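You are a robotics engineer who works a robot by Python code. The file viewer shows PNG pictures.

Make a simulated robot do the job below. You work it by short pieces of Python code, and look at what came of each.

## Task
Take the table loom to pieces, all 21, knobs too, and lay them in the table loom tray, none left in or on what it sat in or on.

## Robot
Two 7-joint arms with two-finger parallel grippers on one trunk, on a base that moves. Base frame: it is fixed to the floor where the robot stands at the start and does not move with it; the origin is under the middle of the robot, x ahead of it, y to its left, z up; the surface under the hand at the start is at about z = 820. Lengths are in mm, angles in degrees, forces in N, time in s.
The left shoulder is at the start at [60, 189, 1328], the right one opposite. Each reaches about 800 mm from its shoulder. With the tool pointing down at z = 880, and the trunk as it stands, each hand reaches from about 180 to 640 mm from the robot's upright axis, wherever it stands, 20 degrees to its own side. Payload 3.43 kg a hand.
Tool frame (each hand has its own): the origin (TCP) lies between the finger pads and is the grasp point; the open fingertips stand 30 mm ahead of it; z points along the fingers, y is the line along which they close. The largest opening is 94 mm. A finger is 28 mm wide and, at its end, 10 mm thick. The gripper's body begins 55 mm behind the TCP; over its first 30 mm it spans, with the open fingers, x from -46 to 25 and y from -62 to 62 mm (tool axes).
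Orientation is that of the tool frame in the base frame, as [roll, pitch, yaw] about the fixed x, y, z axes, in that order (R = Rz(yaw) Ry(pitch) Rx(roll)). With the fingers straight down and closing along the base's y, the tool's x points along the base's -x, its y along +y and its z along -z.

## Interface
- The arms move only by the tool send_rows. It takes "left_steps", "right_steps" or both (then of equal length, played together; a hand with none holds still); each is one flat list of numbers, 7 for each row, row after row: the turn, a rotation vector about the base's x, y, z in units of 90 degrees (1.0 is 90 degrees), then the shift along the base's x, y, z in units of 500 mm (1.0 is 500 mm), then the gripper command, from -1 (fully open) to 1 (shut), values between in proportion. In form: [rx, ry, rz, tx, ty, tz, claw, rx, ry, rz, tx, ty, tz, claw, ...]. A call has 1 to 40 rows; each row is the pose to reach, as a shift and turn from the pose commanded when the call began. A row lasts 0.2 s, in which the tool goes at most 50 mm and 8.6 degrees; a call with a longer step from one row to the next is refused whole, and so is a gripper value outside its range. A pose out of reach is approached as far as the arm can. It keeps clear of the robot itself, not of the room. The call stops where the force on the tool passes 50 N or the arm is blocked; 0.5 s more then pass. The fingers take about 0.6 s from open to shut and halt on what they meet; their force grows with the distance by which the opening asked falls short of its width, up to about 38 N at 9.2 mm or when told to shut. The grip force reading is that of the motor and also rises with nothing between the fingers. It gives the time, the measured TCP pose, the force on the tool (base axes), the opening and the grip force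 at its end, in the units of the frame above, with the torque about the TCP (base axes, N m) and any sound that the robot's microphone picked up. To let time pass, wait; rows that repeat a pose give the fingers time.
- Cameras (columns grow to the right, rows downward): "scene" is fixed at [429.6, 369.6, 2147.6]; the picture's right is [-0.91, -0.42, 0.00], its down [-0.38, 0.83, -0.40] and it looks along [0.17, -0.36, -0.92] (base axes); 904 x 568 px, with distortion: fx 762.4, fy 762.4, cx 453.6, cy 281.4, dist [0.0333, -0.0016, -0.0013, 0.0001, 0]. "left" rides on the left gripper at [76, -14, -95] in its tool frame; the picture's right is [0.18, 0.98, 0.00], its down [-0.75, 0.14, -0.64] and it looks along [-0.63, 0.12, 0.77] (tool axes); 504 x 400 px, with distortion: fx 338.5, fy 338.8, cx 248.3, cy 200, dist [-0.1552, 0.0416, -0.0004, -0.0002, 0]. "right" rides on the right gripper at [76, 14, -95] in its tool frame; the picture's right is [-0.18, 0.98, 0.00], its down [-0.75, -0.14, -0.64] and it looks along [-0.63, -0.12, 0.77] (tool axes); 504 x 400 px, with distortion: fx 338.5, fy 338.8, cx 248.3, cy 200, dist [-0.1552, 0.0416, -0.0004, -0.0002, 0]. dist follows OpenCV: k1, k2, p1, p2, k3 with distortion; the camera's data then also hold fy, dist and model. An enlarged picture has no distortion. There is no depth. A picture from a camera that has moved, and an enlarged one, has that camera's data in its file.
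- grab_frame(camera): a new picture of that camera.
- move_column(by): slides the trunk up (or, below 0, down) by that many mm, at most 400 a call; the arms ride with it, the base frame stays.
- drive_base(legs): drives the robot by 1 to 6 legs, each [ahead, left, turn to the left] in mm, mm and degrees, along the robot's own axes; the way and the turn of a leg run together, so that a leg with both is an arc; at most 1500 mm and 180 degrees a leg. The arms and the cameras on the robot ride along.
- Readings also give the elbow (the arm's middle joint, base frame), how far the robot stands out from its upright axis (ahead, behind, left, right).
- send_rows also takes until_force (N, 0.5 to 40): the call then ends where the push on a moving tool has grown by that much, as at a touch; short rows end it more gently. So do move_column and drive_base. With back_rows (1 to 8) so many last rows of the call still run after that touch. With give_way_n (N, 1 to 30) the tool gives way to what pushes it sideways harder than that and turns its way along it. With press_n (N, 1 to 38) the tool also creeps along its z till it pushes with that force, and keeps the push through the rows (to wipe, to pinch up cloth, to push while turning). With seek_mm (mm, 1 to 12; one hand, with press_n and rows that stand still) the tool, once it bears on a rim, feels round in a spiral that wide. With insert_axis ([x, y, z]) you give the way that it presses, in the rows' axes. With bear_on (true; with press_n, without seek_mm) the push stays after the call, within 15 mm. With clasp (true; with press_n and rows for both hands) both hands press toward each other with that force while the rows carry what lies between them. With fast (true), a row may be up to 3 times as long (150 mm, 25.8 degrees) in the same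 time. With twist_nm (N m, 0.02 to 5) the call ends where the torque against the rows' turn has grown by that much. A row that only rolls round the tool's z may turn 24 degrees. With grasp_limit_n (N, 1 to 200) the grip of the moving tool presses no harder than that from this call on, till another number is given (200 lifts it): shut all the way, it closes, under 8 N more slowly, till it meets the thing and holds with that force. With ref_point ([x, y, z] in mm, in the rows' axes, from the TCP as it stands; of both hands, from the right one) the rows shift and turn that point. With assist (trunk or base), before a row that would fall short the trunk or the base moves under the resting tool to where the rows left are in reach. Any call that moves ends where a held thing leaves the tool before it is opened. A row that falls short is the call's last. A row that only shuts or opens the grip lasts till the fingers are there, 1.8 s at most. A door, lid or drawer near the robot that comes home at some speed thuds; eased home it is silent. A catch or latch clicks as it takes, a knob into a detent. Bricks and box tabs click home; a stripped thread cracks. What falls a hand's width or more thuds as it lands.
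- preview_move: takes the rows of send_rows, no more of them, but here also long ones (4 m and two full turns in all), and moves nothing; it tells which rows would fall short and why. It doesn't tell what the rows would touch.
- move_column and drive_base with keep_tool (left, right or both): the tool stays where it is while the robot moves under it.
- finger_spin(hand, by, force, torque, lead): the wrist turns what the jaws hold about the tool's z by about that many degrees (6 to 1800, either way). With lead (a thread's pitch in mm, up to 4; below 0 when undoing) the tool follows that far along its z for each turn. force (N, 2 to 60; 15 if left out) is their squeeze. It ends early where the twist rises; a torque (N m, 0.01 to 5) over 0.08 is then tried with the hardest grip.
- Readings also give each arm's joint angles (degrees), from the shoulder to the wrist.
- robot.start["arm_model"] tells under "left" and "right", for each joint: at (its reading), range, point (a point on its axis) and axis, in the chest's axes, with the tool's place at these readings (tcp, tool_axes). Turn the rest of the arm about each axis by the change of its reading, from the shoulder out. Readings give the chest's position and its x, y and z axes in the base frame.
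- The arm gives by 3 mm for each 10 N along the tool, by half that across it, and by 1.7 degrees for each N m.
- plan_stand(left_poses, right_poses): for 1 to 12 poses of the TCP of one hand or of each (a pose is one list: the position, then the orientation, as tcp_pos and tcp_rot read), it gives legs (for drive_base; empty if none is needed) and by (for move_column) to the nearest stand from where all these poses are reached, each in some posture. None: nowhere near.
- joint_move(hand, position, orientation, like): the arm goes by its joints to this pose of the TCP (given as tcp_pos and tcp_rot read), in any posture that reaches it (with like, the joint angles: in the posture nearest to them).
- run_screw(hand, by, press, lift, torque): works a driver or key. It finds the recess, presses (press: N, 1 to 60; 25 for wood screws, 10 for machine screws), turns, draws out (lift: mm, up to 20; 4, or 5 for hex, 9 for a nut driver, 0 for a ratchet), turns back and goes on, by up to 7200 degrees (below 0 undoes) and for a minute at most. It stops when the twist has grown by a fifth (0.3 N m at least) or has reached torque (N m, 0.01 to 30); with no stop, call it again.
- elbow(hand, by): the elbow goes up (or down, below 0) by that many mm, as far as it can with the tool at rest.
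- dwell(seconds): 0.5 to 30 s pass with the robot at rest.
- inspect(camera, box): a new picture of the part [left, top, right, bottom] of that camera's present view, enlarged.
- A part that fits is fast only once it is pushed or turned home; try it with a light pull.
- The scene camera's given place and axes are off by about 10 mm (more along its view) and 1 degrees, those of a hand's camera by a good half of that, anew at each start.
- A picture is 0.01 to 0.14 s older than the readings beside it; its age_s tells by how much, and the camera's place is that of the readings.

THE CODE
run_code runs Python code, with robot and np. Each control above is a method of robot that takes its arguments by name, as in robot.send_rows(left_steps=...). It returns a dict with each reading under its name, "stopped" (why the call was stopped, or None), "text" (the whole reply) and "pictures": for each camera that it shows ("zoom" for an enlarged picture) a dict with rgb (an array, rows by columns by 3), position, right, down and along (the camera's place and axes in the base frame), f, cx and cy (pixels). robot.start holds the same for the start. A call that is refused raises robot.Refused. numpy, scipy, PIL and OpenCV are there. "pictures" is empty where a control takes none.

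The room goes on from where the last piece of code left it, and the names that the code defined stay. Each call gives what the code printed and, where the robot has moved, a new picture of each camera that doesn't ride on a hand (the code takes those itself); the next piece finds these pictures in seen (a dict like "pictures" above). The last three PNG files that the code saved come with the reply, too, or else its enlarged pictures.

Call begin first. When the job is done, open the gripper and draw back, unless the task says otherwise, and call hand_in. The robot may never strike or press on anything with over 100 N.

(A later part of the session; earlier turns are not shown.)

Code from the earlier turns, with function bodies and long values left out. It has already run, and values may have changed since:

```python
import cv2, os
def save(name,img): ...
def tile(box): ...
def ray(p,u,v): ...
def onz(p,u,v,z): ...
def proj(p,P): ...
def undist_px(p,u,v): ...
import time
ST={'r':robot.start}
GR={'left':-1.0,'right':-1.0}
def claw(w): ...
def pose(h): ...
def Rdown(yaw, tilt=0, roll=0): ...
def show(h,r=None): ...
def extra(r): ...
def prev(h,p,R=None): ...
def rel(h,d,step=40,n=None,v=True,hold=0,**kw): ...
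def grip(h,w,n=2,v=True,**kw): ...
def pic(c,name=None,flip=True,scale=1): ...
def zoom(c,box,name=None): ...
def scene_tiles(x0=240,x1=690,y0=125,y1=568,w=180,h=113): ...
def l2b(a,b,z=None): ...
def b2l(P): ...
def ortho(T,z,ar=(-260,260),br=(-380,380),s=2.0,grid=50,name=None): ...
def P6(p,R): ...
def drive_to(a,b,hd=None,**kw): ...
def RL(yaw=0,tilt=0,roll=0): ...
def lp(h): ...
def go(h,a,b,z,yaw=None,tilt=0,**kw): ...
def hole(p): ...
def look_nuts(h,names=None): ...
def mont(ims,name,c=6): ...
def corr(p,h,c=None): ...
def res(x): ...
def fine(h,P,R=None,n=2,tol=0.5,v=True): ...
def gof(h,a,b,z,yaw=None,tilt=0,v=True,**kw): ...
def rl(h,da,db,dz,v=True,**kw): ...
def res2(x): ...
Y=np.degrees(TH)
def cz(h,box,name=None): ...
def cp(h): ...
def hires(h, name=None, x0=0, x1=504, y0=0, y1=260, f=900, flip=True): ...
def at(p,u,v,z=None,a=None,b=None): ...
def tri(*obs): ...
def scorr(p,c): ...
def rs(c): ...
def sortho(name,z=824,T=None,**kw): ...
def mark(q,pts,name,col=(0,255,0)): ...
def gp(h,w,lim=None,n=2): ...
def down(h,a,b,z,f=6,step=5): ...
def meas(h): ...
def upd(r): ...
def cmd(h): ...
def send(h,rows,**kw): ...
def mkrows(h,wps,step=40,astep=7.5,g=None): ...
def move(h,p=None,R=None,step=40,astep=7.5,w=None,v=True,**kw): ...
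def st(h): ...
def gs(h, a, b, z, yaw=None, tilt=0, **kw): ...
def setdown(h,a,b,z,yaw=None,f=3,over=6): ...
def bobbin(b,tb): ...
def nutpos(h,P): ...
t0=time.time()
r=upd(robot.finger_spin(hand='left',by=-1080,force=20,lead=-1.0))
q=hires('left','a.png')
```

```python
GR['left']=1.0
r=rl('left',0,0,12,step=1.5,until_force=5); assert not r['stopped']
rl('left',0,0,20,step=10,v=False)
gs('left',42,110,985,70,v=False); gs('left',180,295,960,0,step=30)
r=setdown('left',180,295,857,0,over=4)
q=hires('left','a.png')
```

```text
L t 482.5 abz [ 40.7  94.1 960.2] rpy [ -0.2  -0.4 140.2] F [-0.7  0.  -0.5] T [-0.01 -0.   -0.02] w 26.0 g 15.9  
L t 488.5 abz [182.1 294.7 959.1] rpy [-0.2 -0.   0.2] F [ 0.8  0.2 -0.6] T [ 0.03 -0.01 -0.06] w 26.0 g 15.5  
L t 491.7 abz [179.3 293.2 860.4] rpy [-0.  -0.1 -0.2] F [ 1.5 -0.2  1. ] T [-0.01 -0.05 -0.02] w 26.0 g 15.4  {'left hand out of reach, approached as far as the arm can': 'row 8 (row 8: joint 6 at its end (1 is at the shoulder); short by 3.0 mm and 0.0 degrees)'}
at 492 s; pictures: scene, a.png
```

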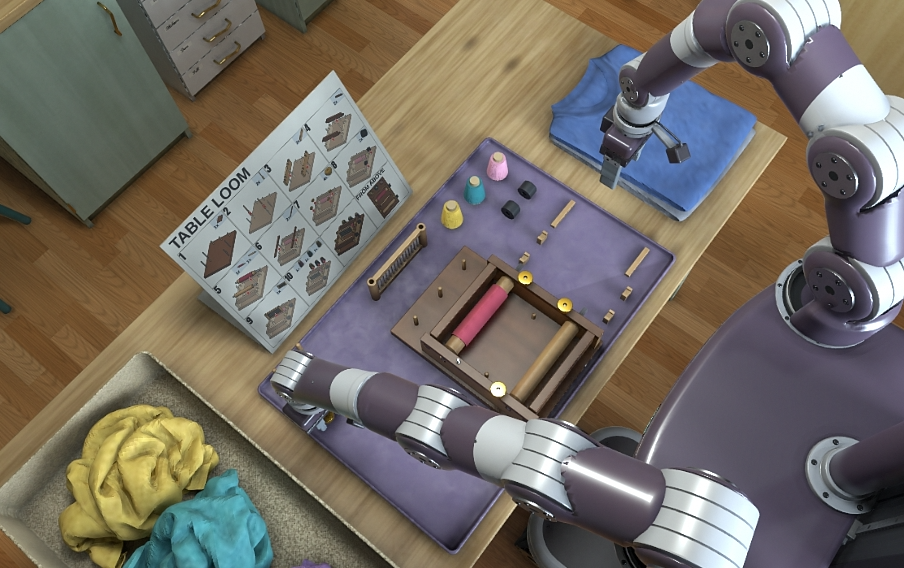

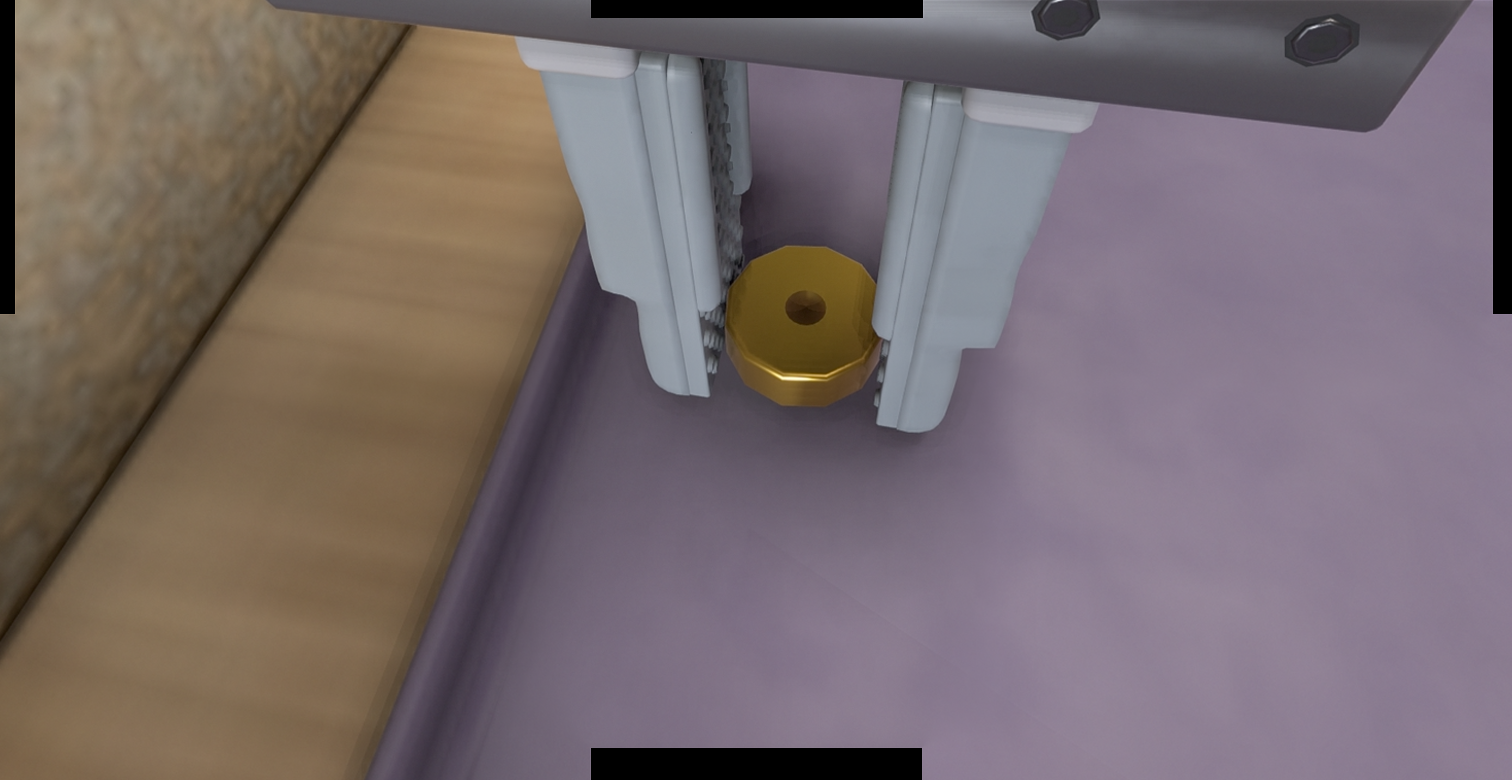

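```python
gs('left',166,294,866,0,step=5)
r=move('left',l2b(166,294,852),RL(0),step=1,until_force=3)
assert r['stopped']
gp('left',38); rl('left',0,0,70,step=10)
q=hires('left','a.png')
```

```text
L t 492.7 abz [164.4 296.3 866.3] rpy [0.  0.1 0.3] F [-0.8 -0.  -0.4] T [-0.02 -0.01 -0.02] w 26.0 g 15.4  
L t 494.7 abz [165.  295.  858.8] rpy [0.  0.1 0.2] F [-0.2  0.  -0.1] T [-0.   -0.02 -0.01] w 26.0 g 15.5 stopped in row 8 (left hand): the force on the tool changed by as much as was asked; the commanded pose now li 
L t 495.2 abz [164.9 295.2 858.5] rpy [0.  0.2 0.2] F [-0.1 -0.2 -0.2] T [-0.02  0.    0.03] w 38.0 g 0.2  
L t 497.0 abz [164.9 294.2 930.3] rpy [0.  0.1 0.2] F [ 0.  -0.4 -0.1] T [-0.02 -0.   -0.01] w 38.0 g 0.1
at 497 s; pictures: scene, a.png
```

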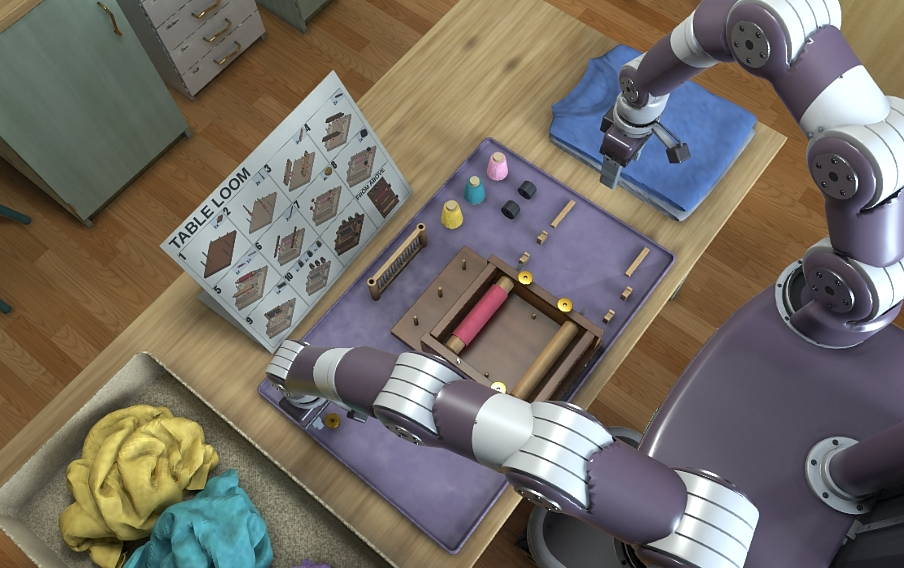

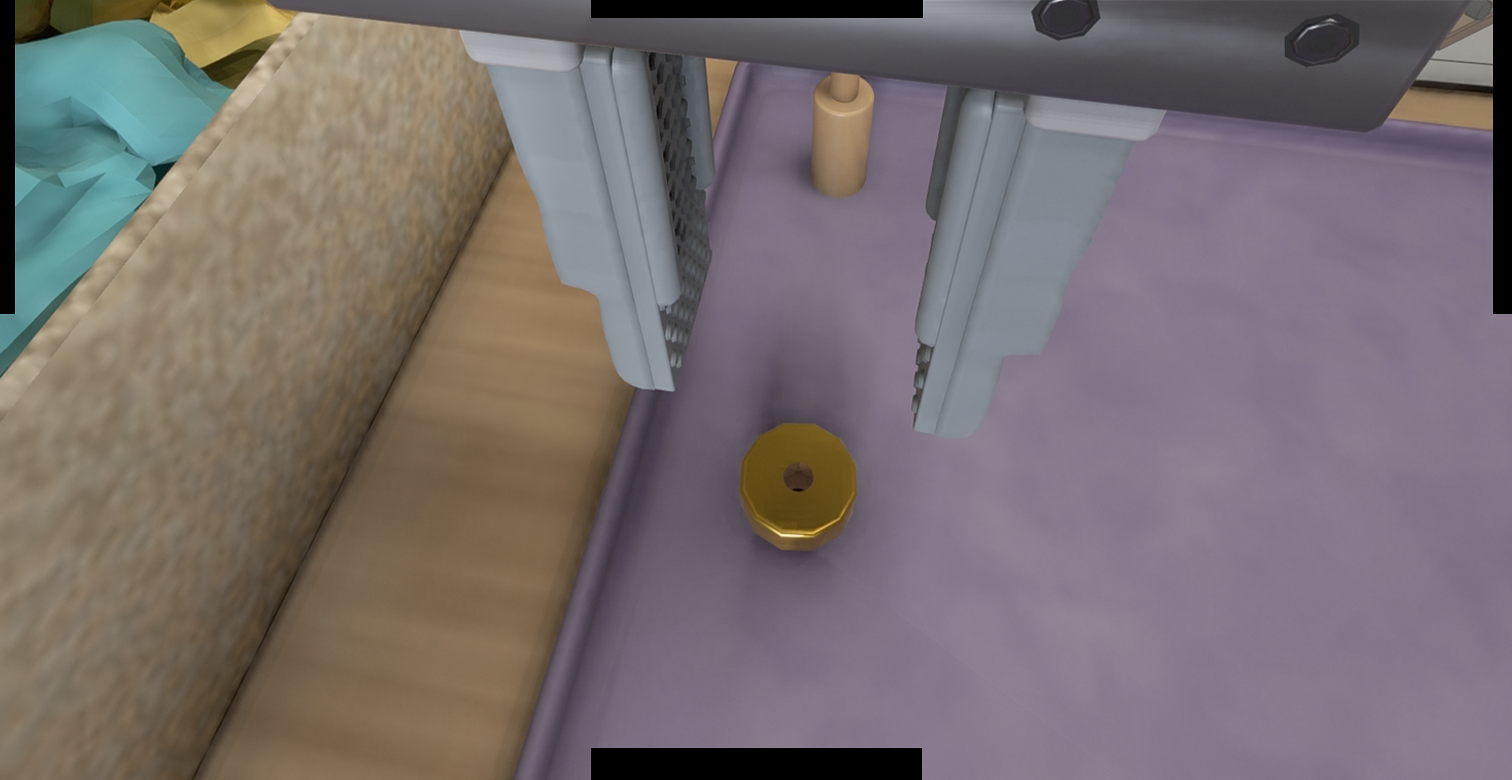

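```python
gs('left',120,240,990,0,v=False); gs('left',-42,95,1000,0,w=44,v=False); gs('left',-42,95,970,0,step=15)
q=hires('left'); mark(q,[(-42,95,921.3),(42,95,912),(0,70,844),(120,103,905)],'a.png')
```

```text
L t 500.8 abz [-42.2  96.7 969.4] rpy [ 0.1  0.3 -0. ] F [-0.6 -0.  -0.5] T [-0.05 -0.02 -0.02] w 44.2 g 0.0
at 501 s; pictures: scene, a.png
```

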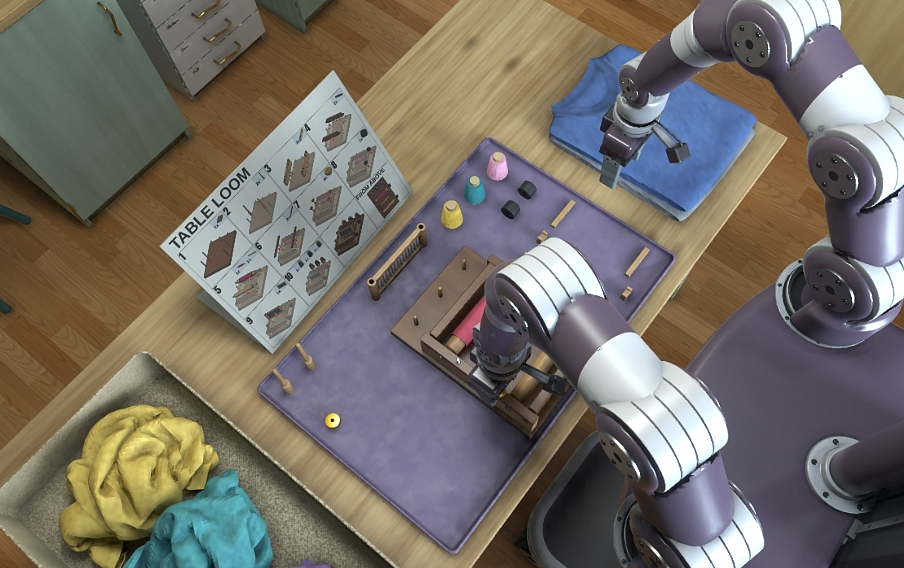

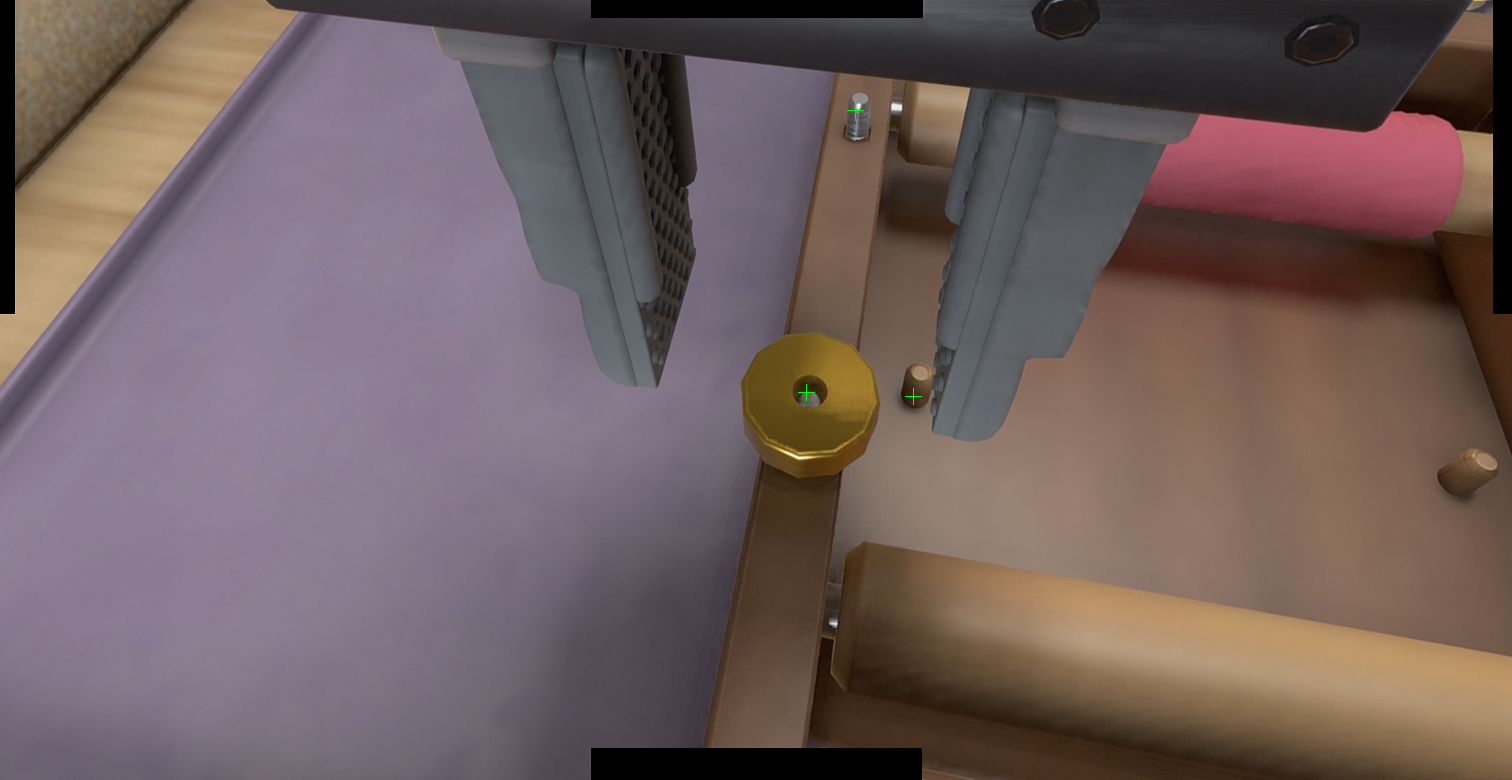

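```python
def spin(h,by):
    r=upd(robot.finger_spin(hand=h,by=by,force=20,lead=-1.25)); st(h)
    GR[h]=1.0 if r[h+'_gripper_width']<30 else claw(r[h+'_gripper_width'])
    return r
r=move('left',l2b(-42,94.5,939),RL(0),step=3,until_force=5); assert not r['stopped']
gp('left',0,15)
r=spin('left',-1080)
```

```text
L t 503.4 abz [-42.5  94.1 940. ] rpy [ 0.   0.2 -0.1] F [ 0.4 -0.6  0.2] T [-0.02  0.   -0.02] w 44.2 g 0.1  
L t 505.0 abz [-42.4  94.5 939.8] rpy [-0.  -0.1 -0.2] F [0.4 1.1 0.1] T [-0.01 -0.02 -0.01] w 26.5 g 14.7  
L t 575.0 abz [-43.1  95.3 942.9] rpy [  0.    0.1 -59.6] F [ 0.1 -0.2 -0.3] T [-0.02  0.   -0.02] w 40.4 g 0.0  {'fingers rolled': -1080.0, 'strokes': 7}
at 575 s; pictures: scene
```

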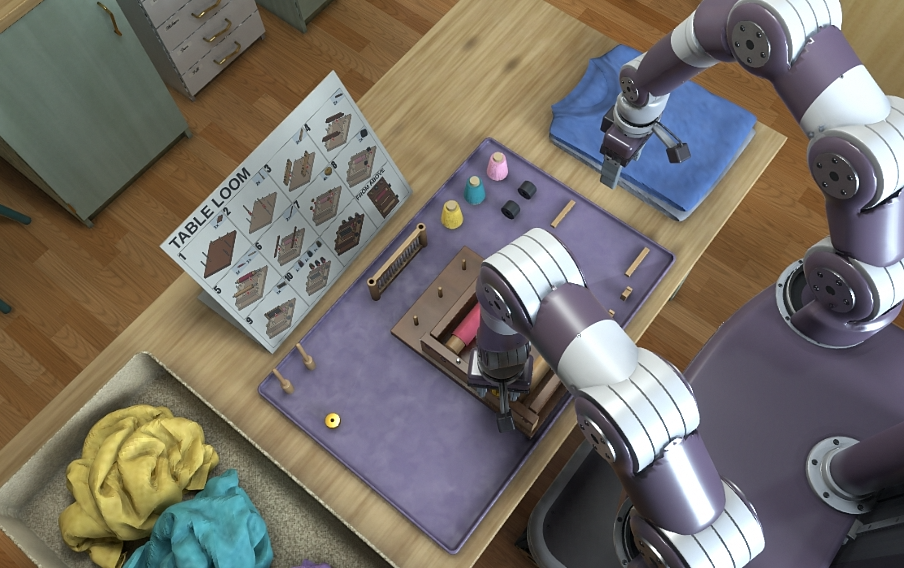

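```python
if not r['stopped']: r=spin('left',-1080)
q=hires('left','a.png')
```

```text
L t 615.0 abz [-41.8  94.3 950. ] rpy [ -0.   -0.2 -58.8] F [-0.  1.  0.] T [0.02 0.01 0.02] w 24.5 g 17.1 it has come off its thread and is still held {'fingers rolled': -540.0, 'strokes': 4}
at 615 s; pictures: scene, a.png
```

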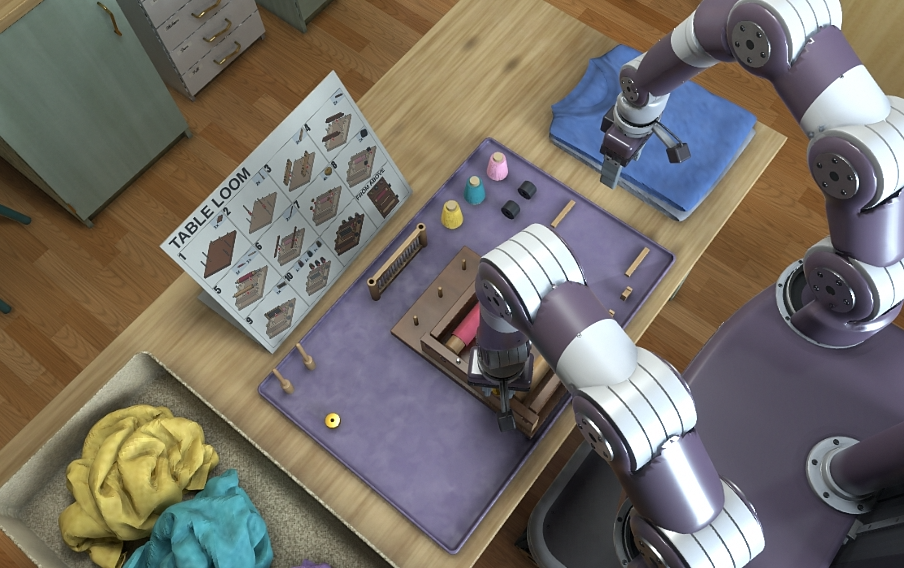

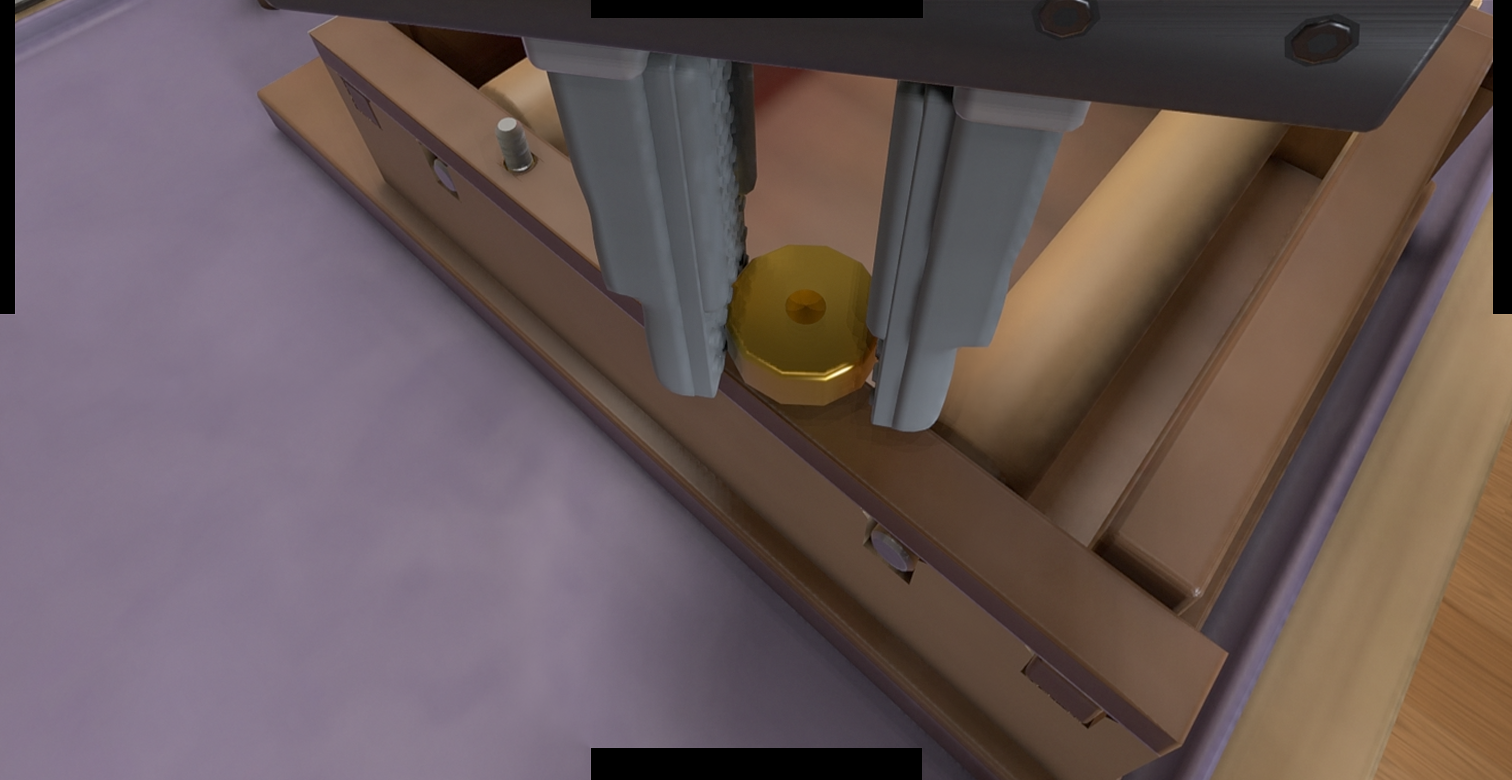

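```python
def put_nut(tb):
    h='left'
    r=rl(h,0,0,12,step=1.5,until_force=5); assert not r['stopped']
    rl(h,0,0,25,step=12,v=False)
    p=lp(h); gs(h,p[0],p[1],988,0,v=False)
    gs(h,120,tb,985,0,step=35,v=False)
    r=setdown(h,166,tb,858,0,over=5); assert r['stopped']
    gp(h,36); rl(h,0,0,70,step=10)
put_nut(245)
q=hires('left','a.png')
gs('left',120,200,990,0,v=False); gs('left',42,-95,1000,0,w=44,v=False); gs('left',42,-95,970,0,step=15)
q=hires('left'); mark(q,[(42,-95,921.3),(0,-70,844)],'b.png')
```

```text
L t 616.8 abz [-42.   93.2 961.7] rpy [ -0.1  -0.3 -58.8] F [ 0.7 -0.3 -0.2] T [-0.    0.04  0.  ] w 24.5 g 17.9  
Traceback (most recent call last):
  File "code55", line 9, in <module>
    put_nut(245)
    ~~~~~~~^^^^^
  File "code55", line 5, in put_nut
    p=lp(h); gs(h,p[0],p[1],988,0,v=False)
             ~~^^^^^^^^^^^^^^^^^^^^^^^^^^^
  File "code24", line 49, in gs
    if 'every row' not in t: raise RuntimeError(t)
                             ^^^^^^^^^^^^^^^^^^^^^
RuntimeError: left hand would fall short: row 3, 4, 5, 6, 7, 8 (row 3: joint 5, 7 at its end (1 is at the shoulder); short by 0.0 mm and 3.0 degrees; another posture of the arm reaches the last pose; with assist the robot looks for a place from which the rows are in reach)
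at 618 s; pictures: scene
```

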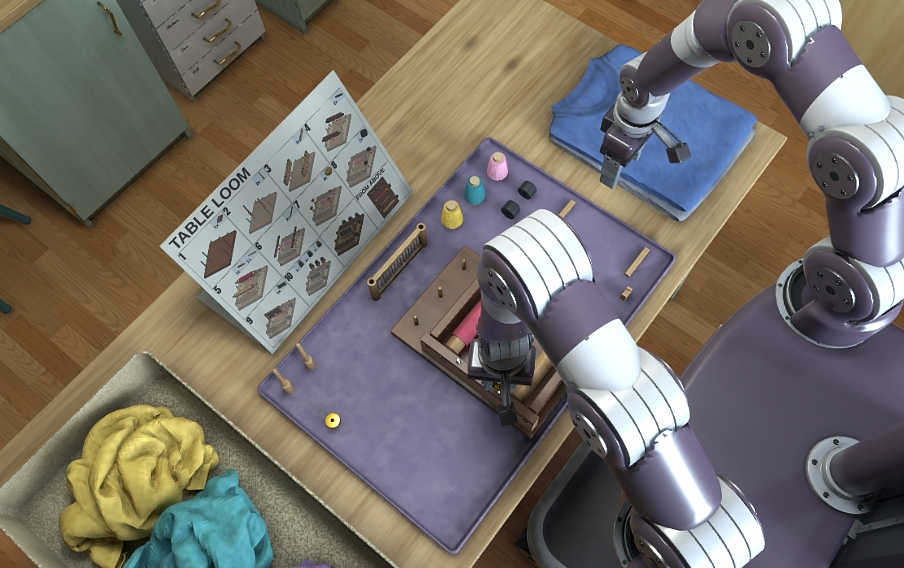

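```python
print(ST['r']['text'])
```

```text
time_s: 617.7
left_tcp_pos: [530.2, 26.0, 985.0]
left_tcp_rot: [179.9, 0.4, 107.2]
left_contact_force: [0.7, 0.1, -0.3]
left_torque: [-0.01, 0.0, 0.02]
left_gripper_width: 24.5
left_grasp_force: 17.4
left_joint angles: [-16.2, 55.7, -0.3, 124.4, 155.3, 0.2, 162.4]
left_elbow: [499.0, 45.8, 1462.4]
right_tcp_pos: [484.3, -380.2, 1059.6]
right_tcp_rot: [179.7, -0.3, 166.0]
right_contact_force: [-0.8, 0.0, 0.3]
right_torque: [0.01, 0.01, 0.01]
right_gripper_width: 59.9
right_grasp_force: 0.0
right_joint angles: [18.0, 30.3, 29.8, 95.0, 0.4, 25.2, -18.6]
right_elbow: [362.7, -300.4, 1498.4]
left joints allow a turn about the tool's z of: [360.0, -10.0]
trunk travel left (down, up): [-883.0, 107.0]
robot x, y, heading: [151.8, 23.2, -14.3]
stands out: [475.0, 264.0, 269.0, 355.0]
chest position: [151.6, 20.9, 1309.6]
chest axes: [[0.9689, -0.2473, -0.0019], [0.2473, 0.9689, 0.0007], [0.0016, -0.0012, 1.0]]
at 618 s; pictures: none, as the robot has not moved
```

```python
p=lp('left')
for yw in (-130,-200,-280,-360):
    gs('left',p[0],p[1],990,yw,v=False); print(yw,ST['r']['left_joint angles'],ST['r']['left_gripper_width'])
```

```text
Traceback (most recent call last):
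  File "code57", line 3, in <module>
    gs('left',p[0],p[1],990,yw,v=False); print(yw,ST['r']['left_joint angles'],ST['r']['left_gripper_width'])
    ~~^^^^^^^^^^^^^^^^^^^^^^^^^^^^^^^^^
  File "code24", line 49, in gs
    if 'every row' not in t: raise RuntimeError(t)
                             ^^^^^^^^^^^^^^^^^^^^^
RuntimeError: left hand would fall short: row 6, 7, 8, 9 (row 6: joint 7 at its end (1 is at the shoulder); short by 3.0 mm and 8.0 degrees; another posture of the arm reaches the last pose; with assist the robot looks for a place from which the rows are in reach)
at 618 s; pictures: scene
```

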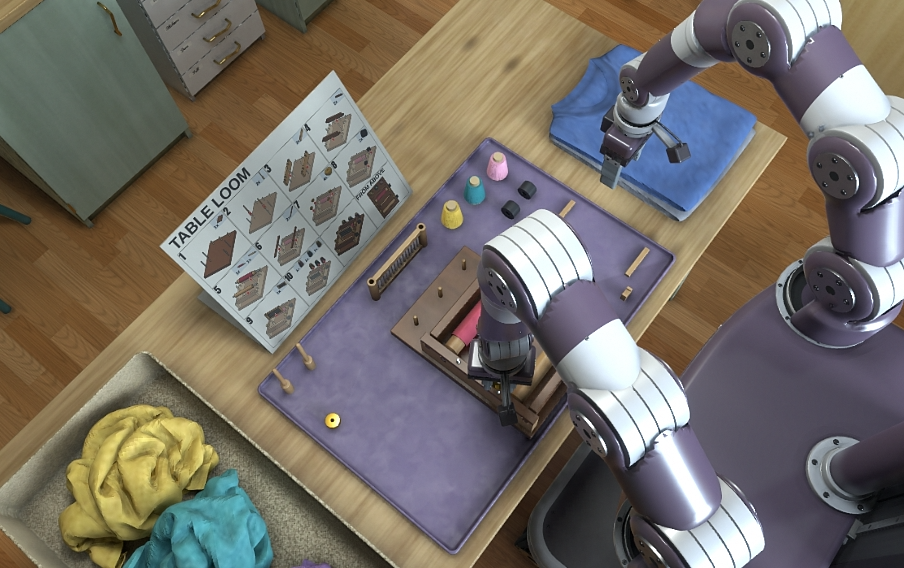

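```python
r=upd(robot.move_column(by=80)); st('left')
P=l2b(20,140,1070)
r=upd(robot.joint_move(hand='left',position=[float(x) for x in P],orientation=[float(x) for x in RL(0).as_euler('xyz',degrees=True)],like=[-8,35,25,100,0,20,8]))
st('left'); print(r['left_joint angles'])
q=hires('left','a.png')
```

```text
L t 619.2 abz [ -41.2   94.2 1065.2] rpy [ -0.1  -0.4 -58.7] F [0.2 0.6 0. ] T [ 0.    0.02 -0.02] w 24.5 g 17.8  
Traceback (most recent call last):
  File "code58", line 3, in <module>
    r=upd(robot.joint_move(hand='left',position=[float(x) for x in P],orientation=[float(x) for x in RL(0).as_euler('xyz',degrees=True)],like=[-8,35,25,100,0,20,8]))
          ~~~~~~~~~~~~~~~~^^^^^^^^^^^^^^^^^^^^^^^^^^^^^^^^^^^^^^^^^^^^^^^^^^^^^^^^^^^^^^^^^^^^^^^^^^^^^^^^^^^^^^^^^^^^^^^^^^^^^^^^^^^^^^^^^^^^^^^^^^^^^^^^^^^^^^^^^^
Refused: it found no way there; nothing moved
at 619 s; pictures: scene
```

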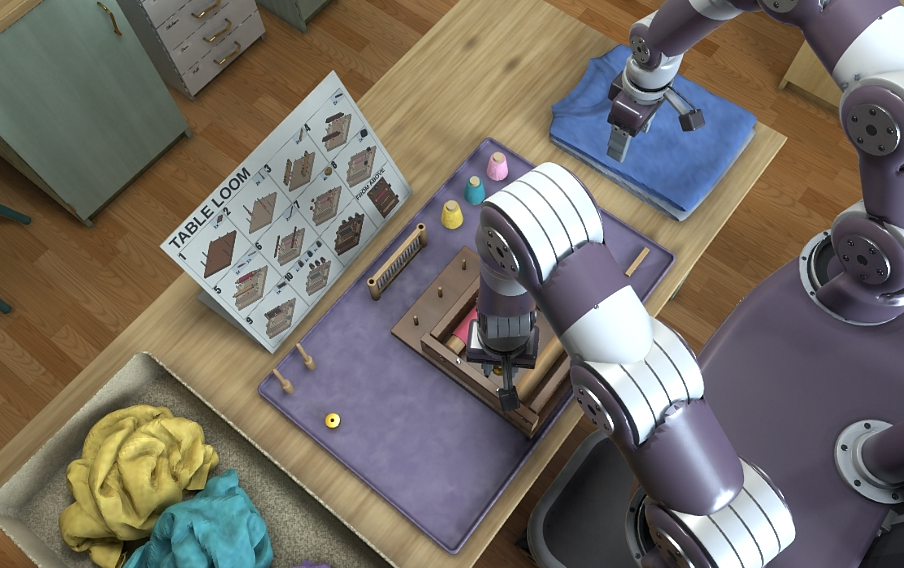

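```python
J=ST['r']['left_joint angles']; print(J)
p,_=pose('left')
def jm(h,P,R,like=None):
    kw={} if like is None else dict(like=[float(x) for x in like])
    try:
        r=upd(robot.joint_move(hand=h,position=[float(x) for x in P],orientation=[float(x) for x in R.as_euler('xyz',degrees=True)],**kw))
    except robot.Refused as e:
        print('refused',e); return None
    st(h); print(r[h+'_joint angles']); return r
for yw in (0,90,140):
    r=jm('left',p,RL(yw),J[:4]+[0,J[5],yw-J[0]])
    if r: break
```

```text
[-16.2, 59.9, -8.2, 128.3, 149.1, 0.4, 168.5]
L t 622.2 abz [ -40.9   93.6 1065.6] rpy [ 0.2  0.1 -0. ] F [-0.   0.1  0. ] T [0.02 0.05 0.01] w 24.5 g 17.7  
[-16.4, 55.6, 0.1, 123.4, 0.4, 1.1, 16.3]
at 622 s; pictures: scene
```

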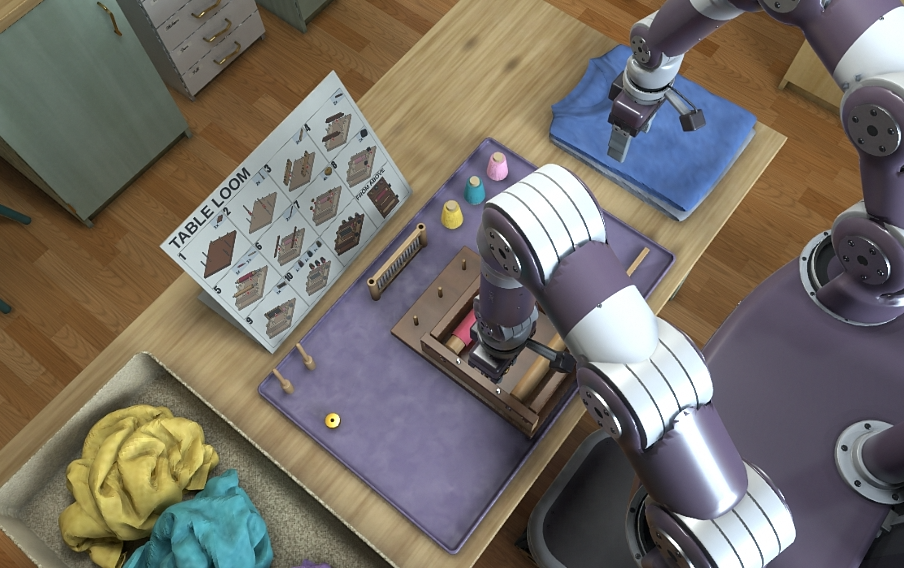

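```python
gs('left',100,220,1070,0,v=False)
r=upd(robot.move_column(by=-90)); st('left')
r=setdown('left',166,245,858,0,over=5); assert r['stopped']
gp('left',36); rl('left',0,0,70,step=10)
q=hires('left','a.png')
gs('left',120,200,990,0,v=False); gs('left',42,-95,1000,0,w=44,v=False); gs('left',42,-95,970,0,step=15)
q=hires('left'); mark(q,[(42,-95,921.3),(0,-70,844)],'b.png'); print(ST['r']['left_joint angles'],lp('right'))
```

```text
L t 625.9 abz [ 99.5 219.  978.4] rpy [-0.2  0.  -0. ] F [-0.1 -0.5 -1.9] T [0.02 0.01 0.  ] w 24.5 g 17.3  
L t 629.9 abz [165.8 244.4 859.1] rpy [ 0.   0.  -0.1] F [-0.1  0.2  0.8] T [0.03 0.01 0.02] w 24.5 g 17.6 stopped in row 8 (left hand): the force on the tool changed by as much as was asked; the commanded pose now li 
L t 630.6 abz [166.  244.5 859.1] rpy [ 0.   0.  -0.1] F [-0.2  0.1  0.5] T [0.03 0.01 0.02] w 36.4 g 0.0  
L t 632.5 abz [167.8 244.4 930.2] rpy [ 0.   0.  -0.1] F [ 0.3  0.1 -0.2] T [0.03 0.01 0.  ] w 36.4 g 0.1  
L t 637.3 abz [ 41.8 -95.9 970.1] rpy [ 0.3 -0.2  0.1] F [0.2 0.  0.1] T [-0.04  0.04 -0.02] w 44.5 g 0.0  
[-35.6, 69.7, -3.2, 81.6, -0.4, 31.8, 36.2] [  10.3 -310.2 1049.7]
at 637 s; pictures: scene, a.png, b.png
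```

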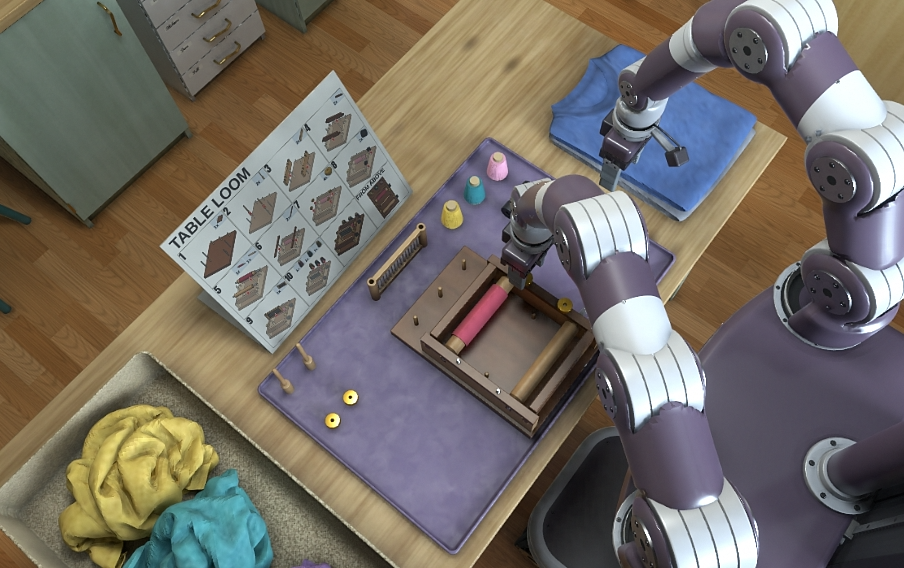

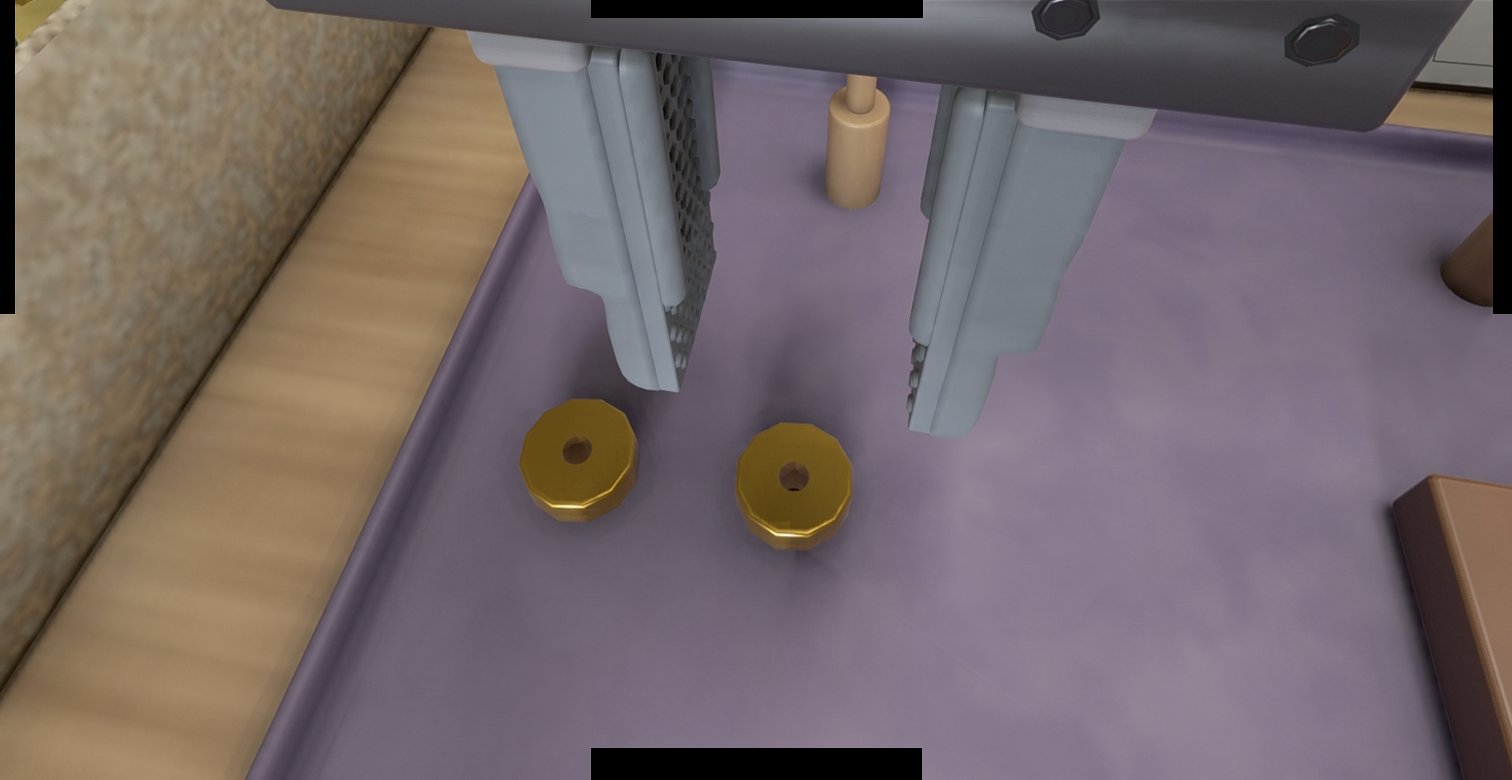

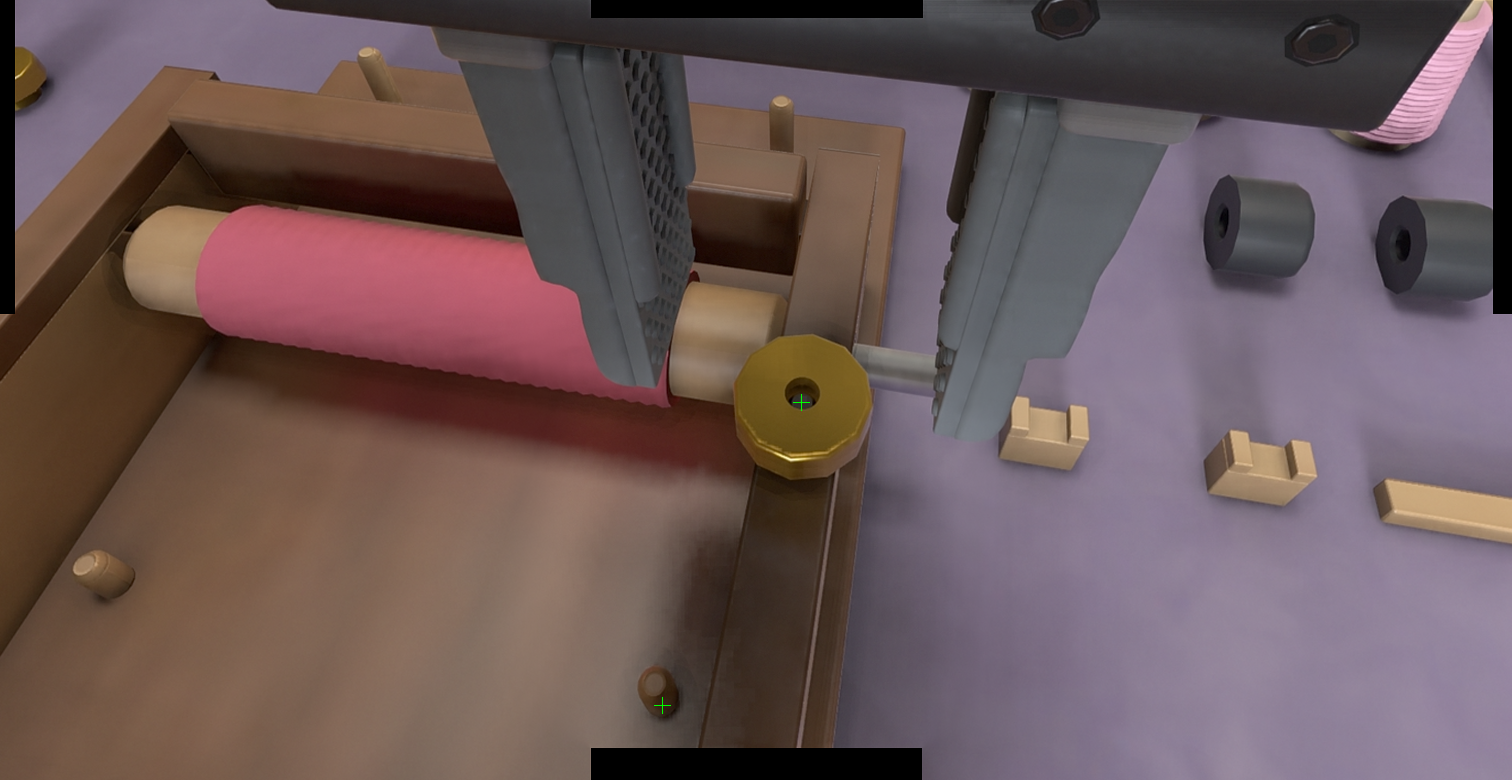

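```python
print(at(q,802,393,z=921.3))
gs('right',-20,-420,1060,0,v=False)
r=move('left',l2b(43,-95,939),RL(0),step=3,until_force=5); assert not r['stopped']
gp('left',0,15)
r=spin('left',-1080); print(r['left_joint angles'])
```

```text
[ 43.8 -94.9 921.3]
L t 640.9 abz [ 43.6 -93.8 941.1] rpy [ 0.3 -0.2 -0. ] F [ 0.7 -0.1  0.2] T [ 0.02 -0.   -0.02] w 44.5 g 0.0  
L t 642.5 abz [ 44.4 -95.1 939.1] rpy [-0.2  0.1  0.1] F [ 0.3 -0.9  0.1] T [-0.    0.01  0.02] w 26.3 g 13.9  
L t 711.1 abz [ 41.9 -96.  943.5] rpy [ -0.5  -0.7 110.7] F [ 0.5 -0.4  0.1] T [0.   0.03 0.  ] w 41.0 g 0.1  {'fingers rolled': -1010.0, 'strokes': 7}
[-35.7, 63.1, 21.1, 62.1, -1.0, 34.3, 147.4]
at 711 s; pictures: scene
```

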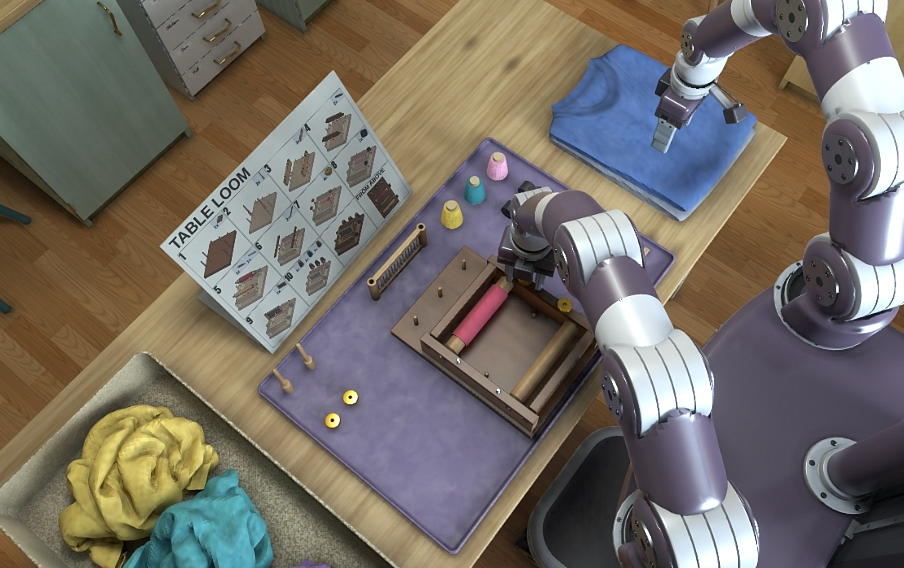

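```python
if not r['stopped']: r=spin('left',-1080)
print(r['left_joint angles']); q=hires('left','a.png')
```

```text
L t 770.3 abz [ 42.3 -95.1 950.6] rpy [  0.7  -0.1 -46.5] F [-0.6 -0.8 -0.9] T [-0.01  0.04 -0.02] w 25.6 g 17.7 it has come off its thread and is still held {'fingers rolled': -622.0, 'strokes': 6}
[-35.7, 60.5, 24.0, 61.2, -1.3, 34.3, -9.4]
at 770 s; pictures: scene, a.png
```

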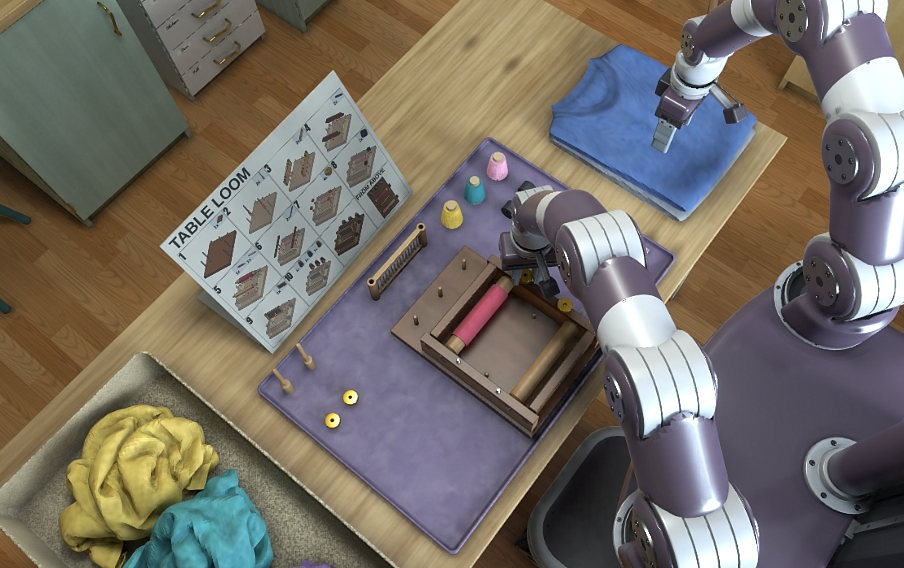

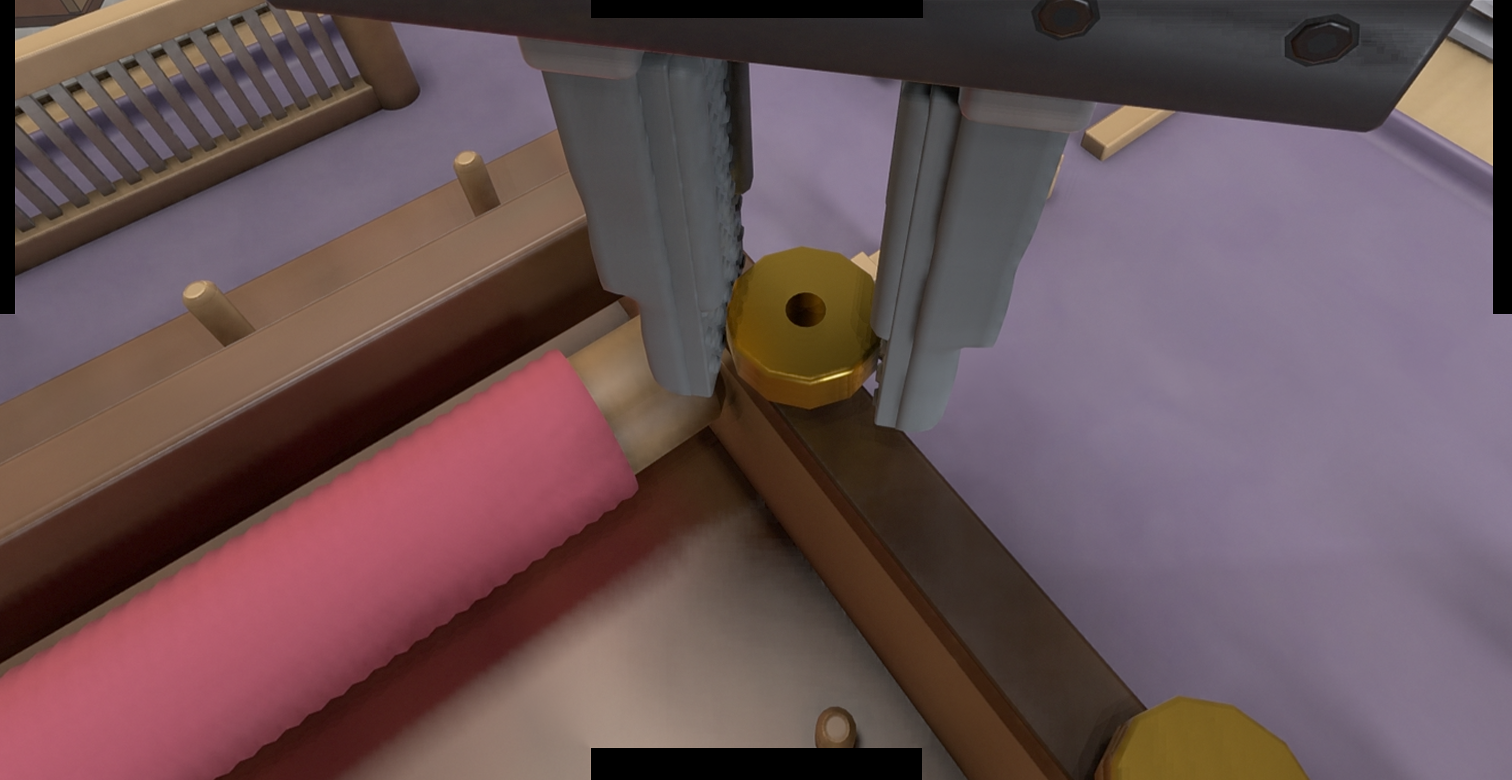

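```python
put_nut(196)
gs('left',120,170,990,0,v=False); gs('left',-42,-95,1000,0,w=44,v=False); gs('left',-42,-95,970,0,step=15)
q=hires('left'); mark(q,[(-42,-95,921.3),(0,-70,844)],'b.png'); print(ST['r']['left_joint angles'])
```

```text
L t 772.2 abz [ 42.3 -97.3 961.7] rpy [  0.7  -0.1 -46.5] F [0.2 0.6 0.1] T [0.02 0.01 0.01] w 25.6 g 17.9  
L t 781.1 abz [166.5 194.6 860.9] rpy [-0.1 -0.1 -0.3] F [0.8 1.1 0. ] T [ 0.02  0.01 -0.01] w 25.6 g 17.9 stopped in row 8 (left hand): the force on the tool changed by as much as was asked; the commanded pose now li 
L t 781.6 abz [166.3 194.1 860.9] rpy [-0.  -0.1 -0.3] F [ 0.2 -0.5 -0.2] T [-0.    0.01  0.  ] w 35.3 g 0.1  
L t 783.4 abz [165.  195.9 932.2] rpy [-0.  -0.2 -0.3] F [-0.8  0.2 -0.2] T [-0.01  0.01  0.01] w 35.3 g 0.0  
L t 788.7 abz [-43.5 -95.4 969.1] rpy [0.  0.  0.1] F [ 0.7 -0.2  0.1] T [-0.02  0.    0.02] w 43.5 g 0.0  
[-42.1, 45.0, 34.0, 77.5, 0.0, 23.3, 42.5]
at 789 s; pictures: scene, b.png
```

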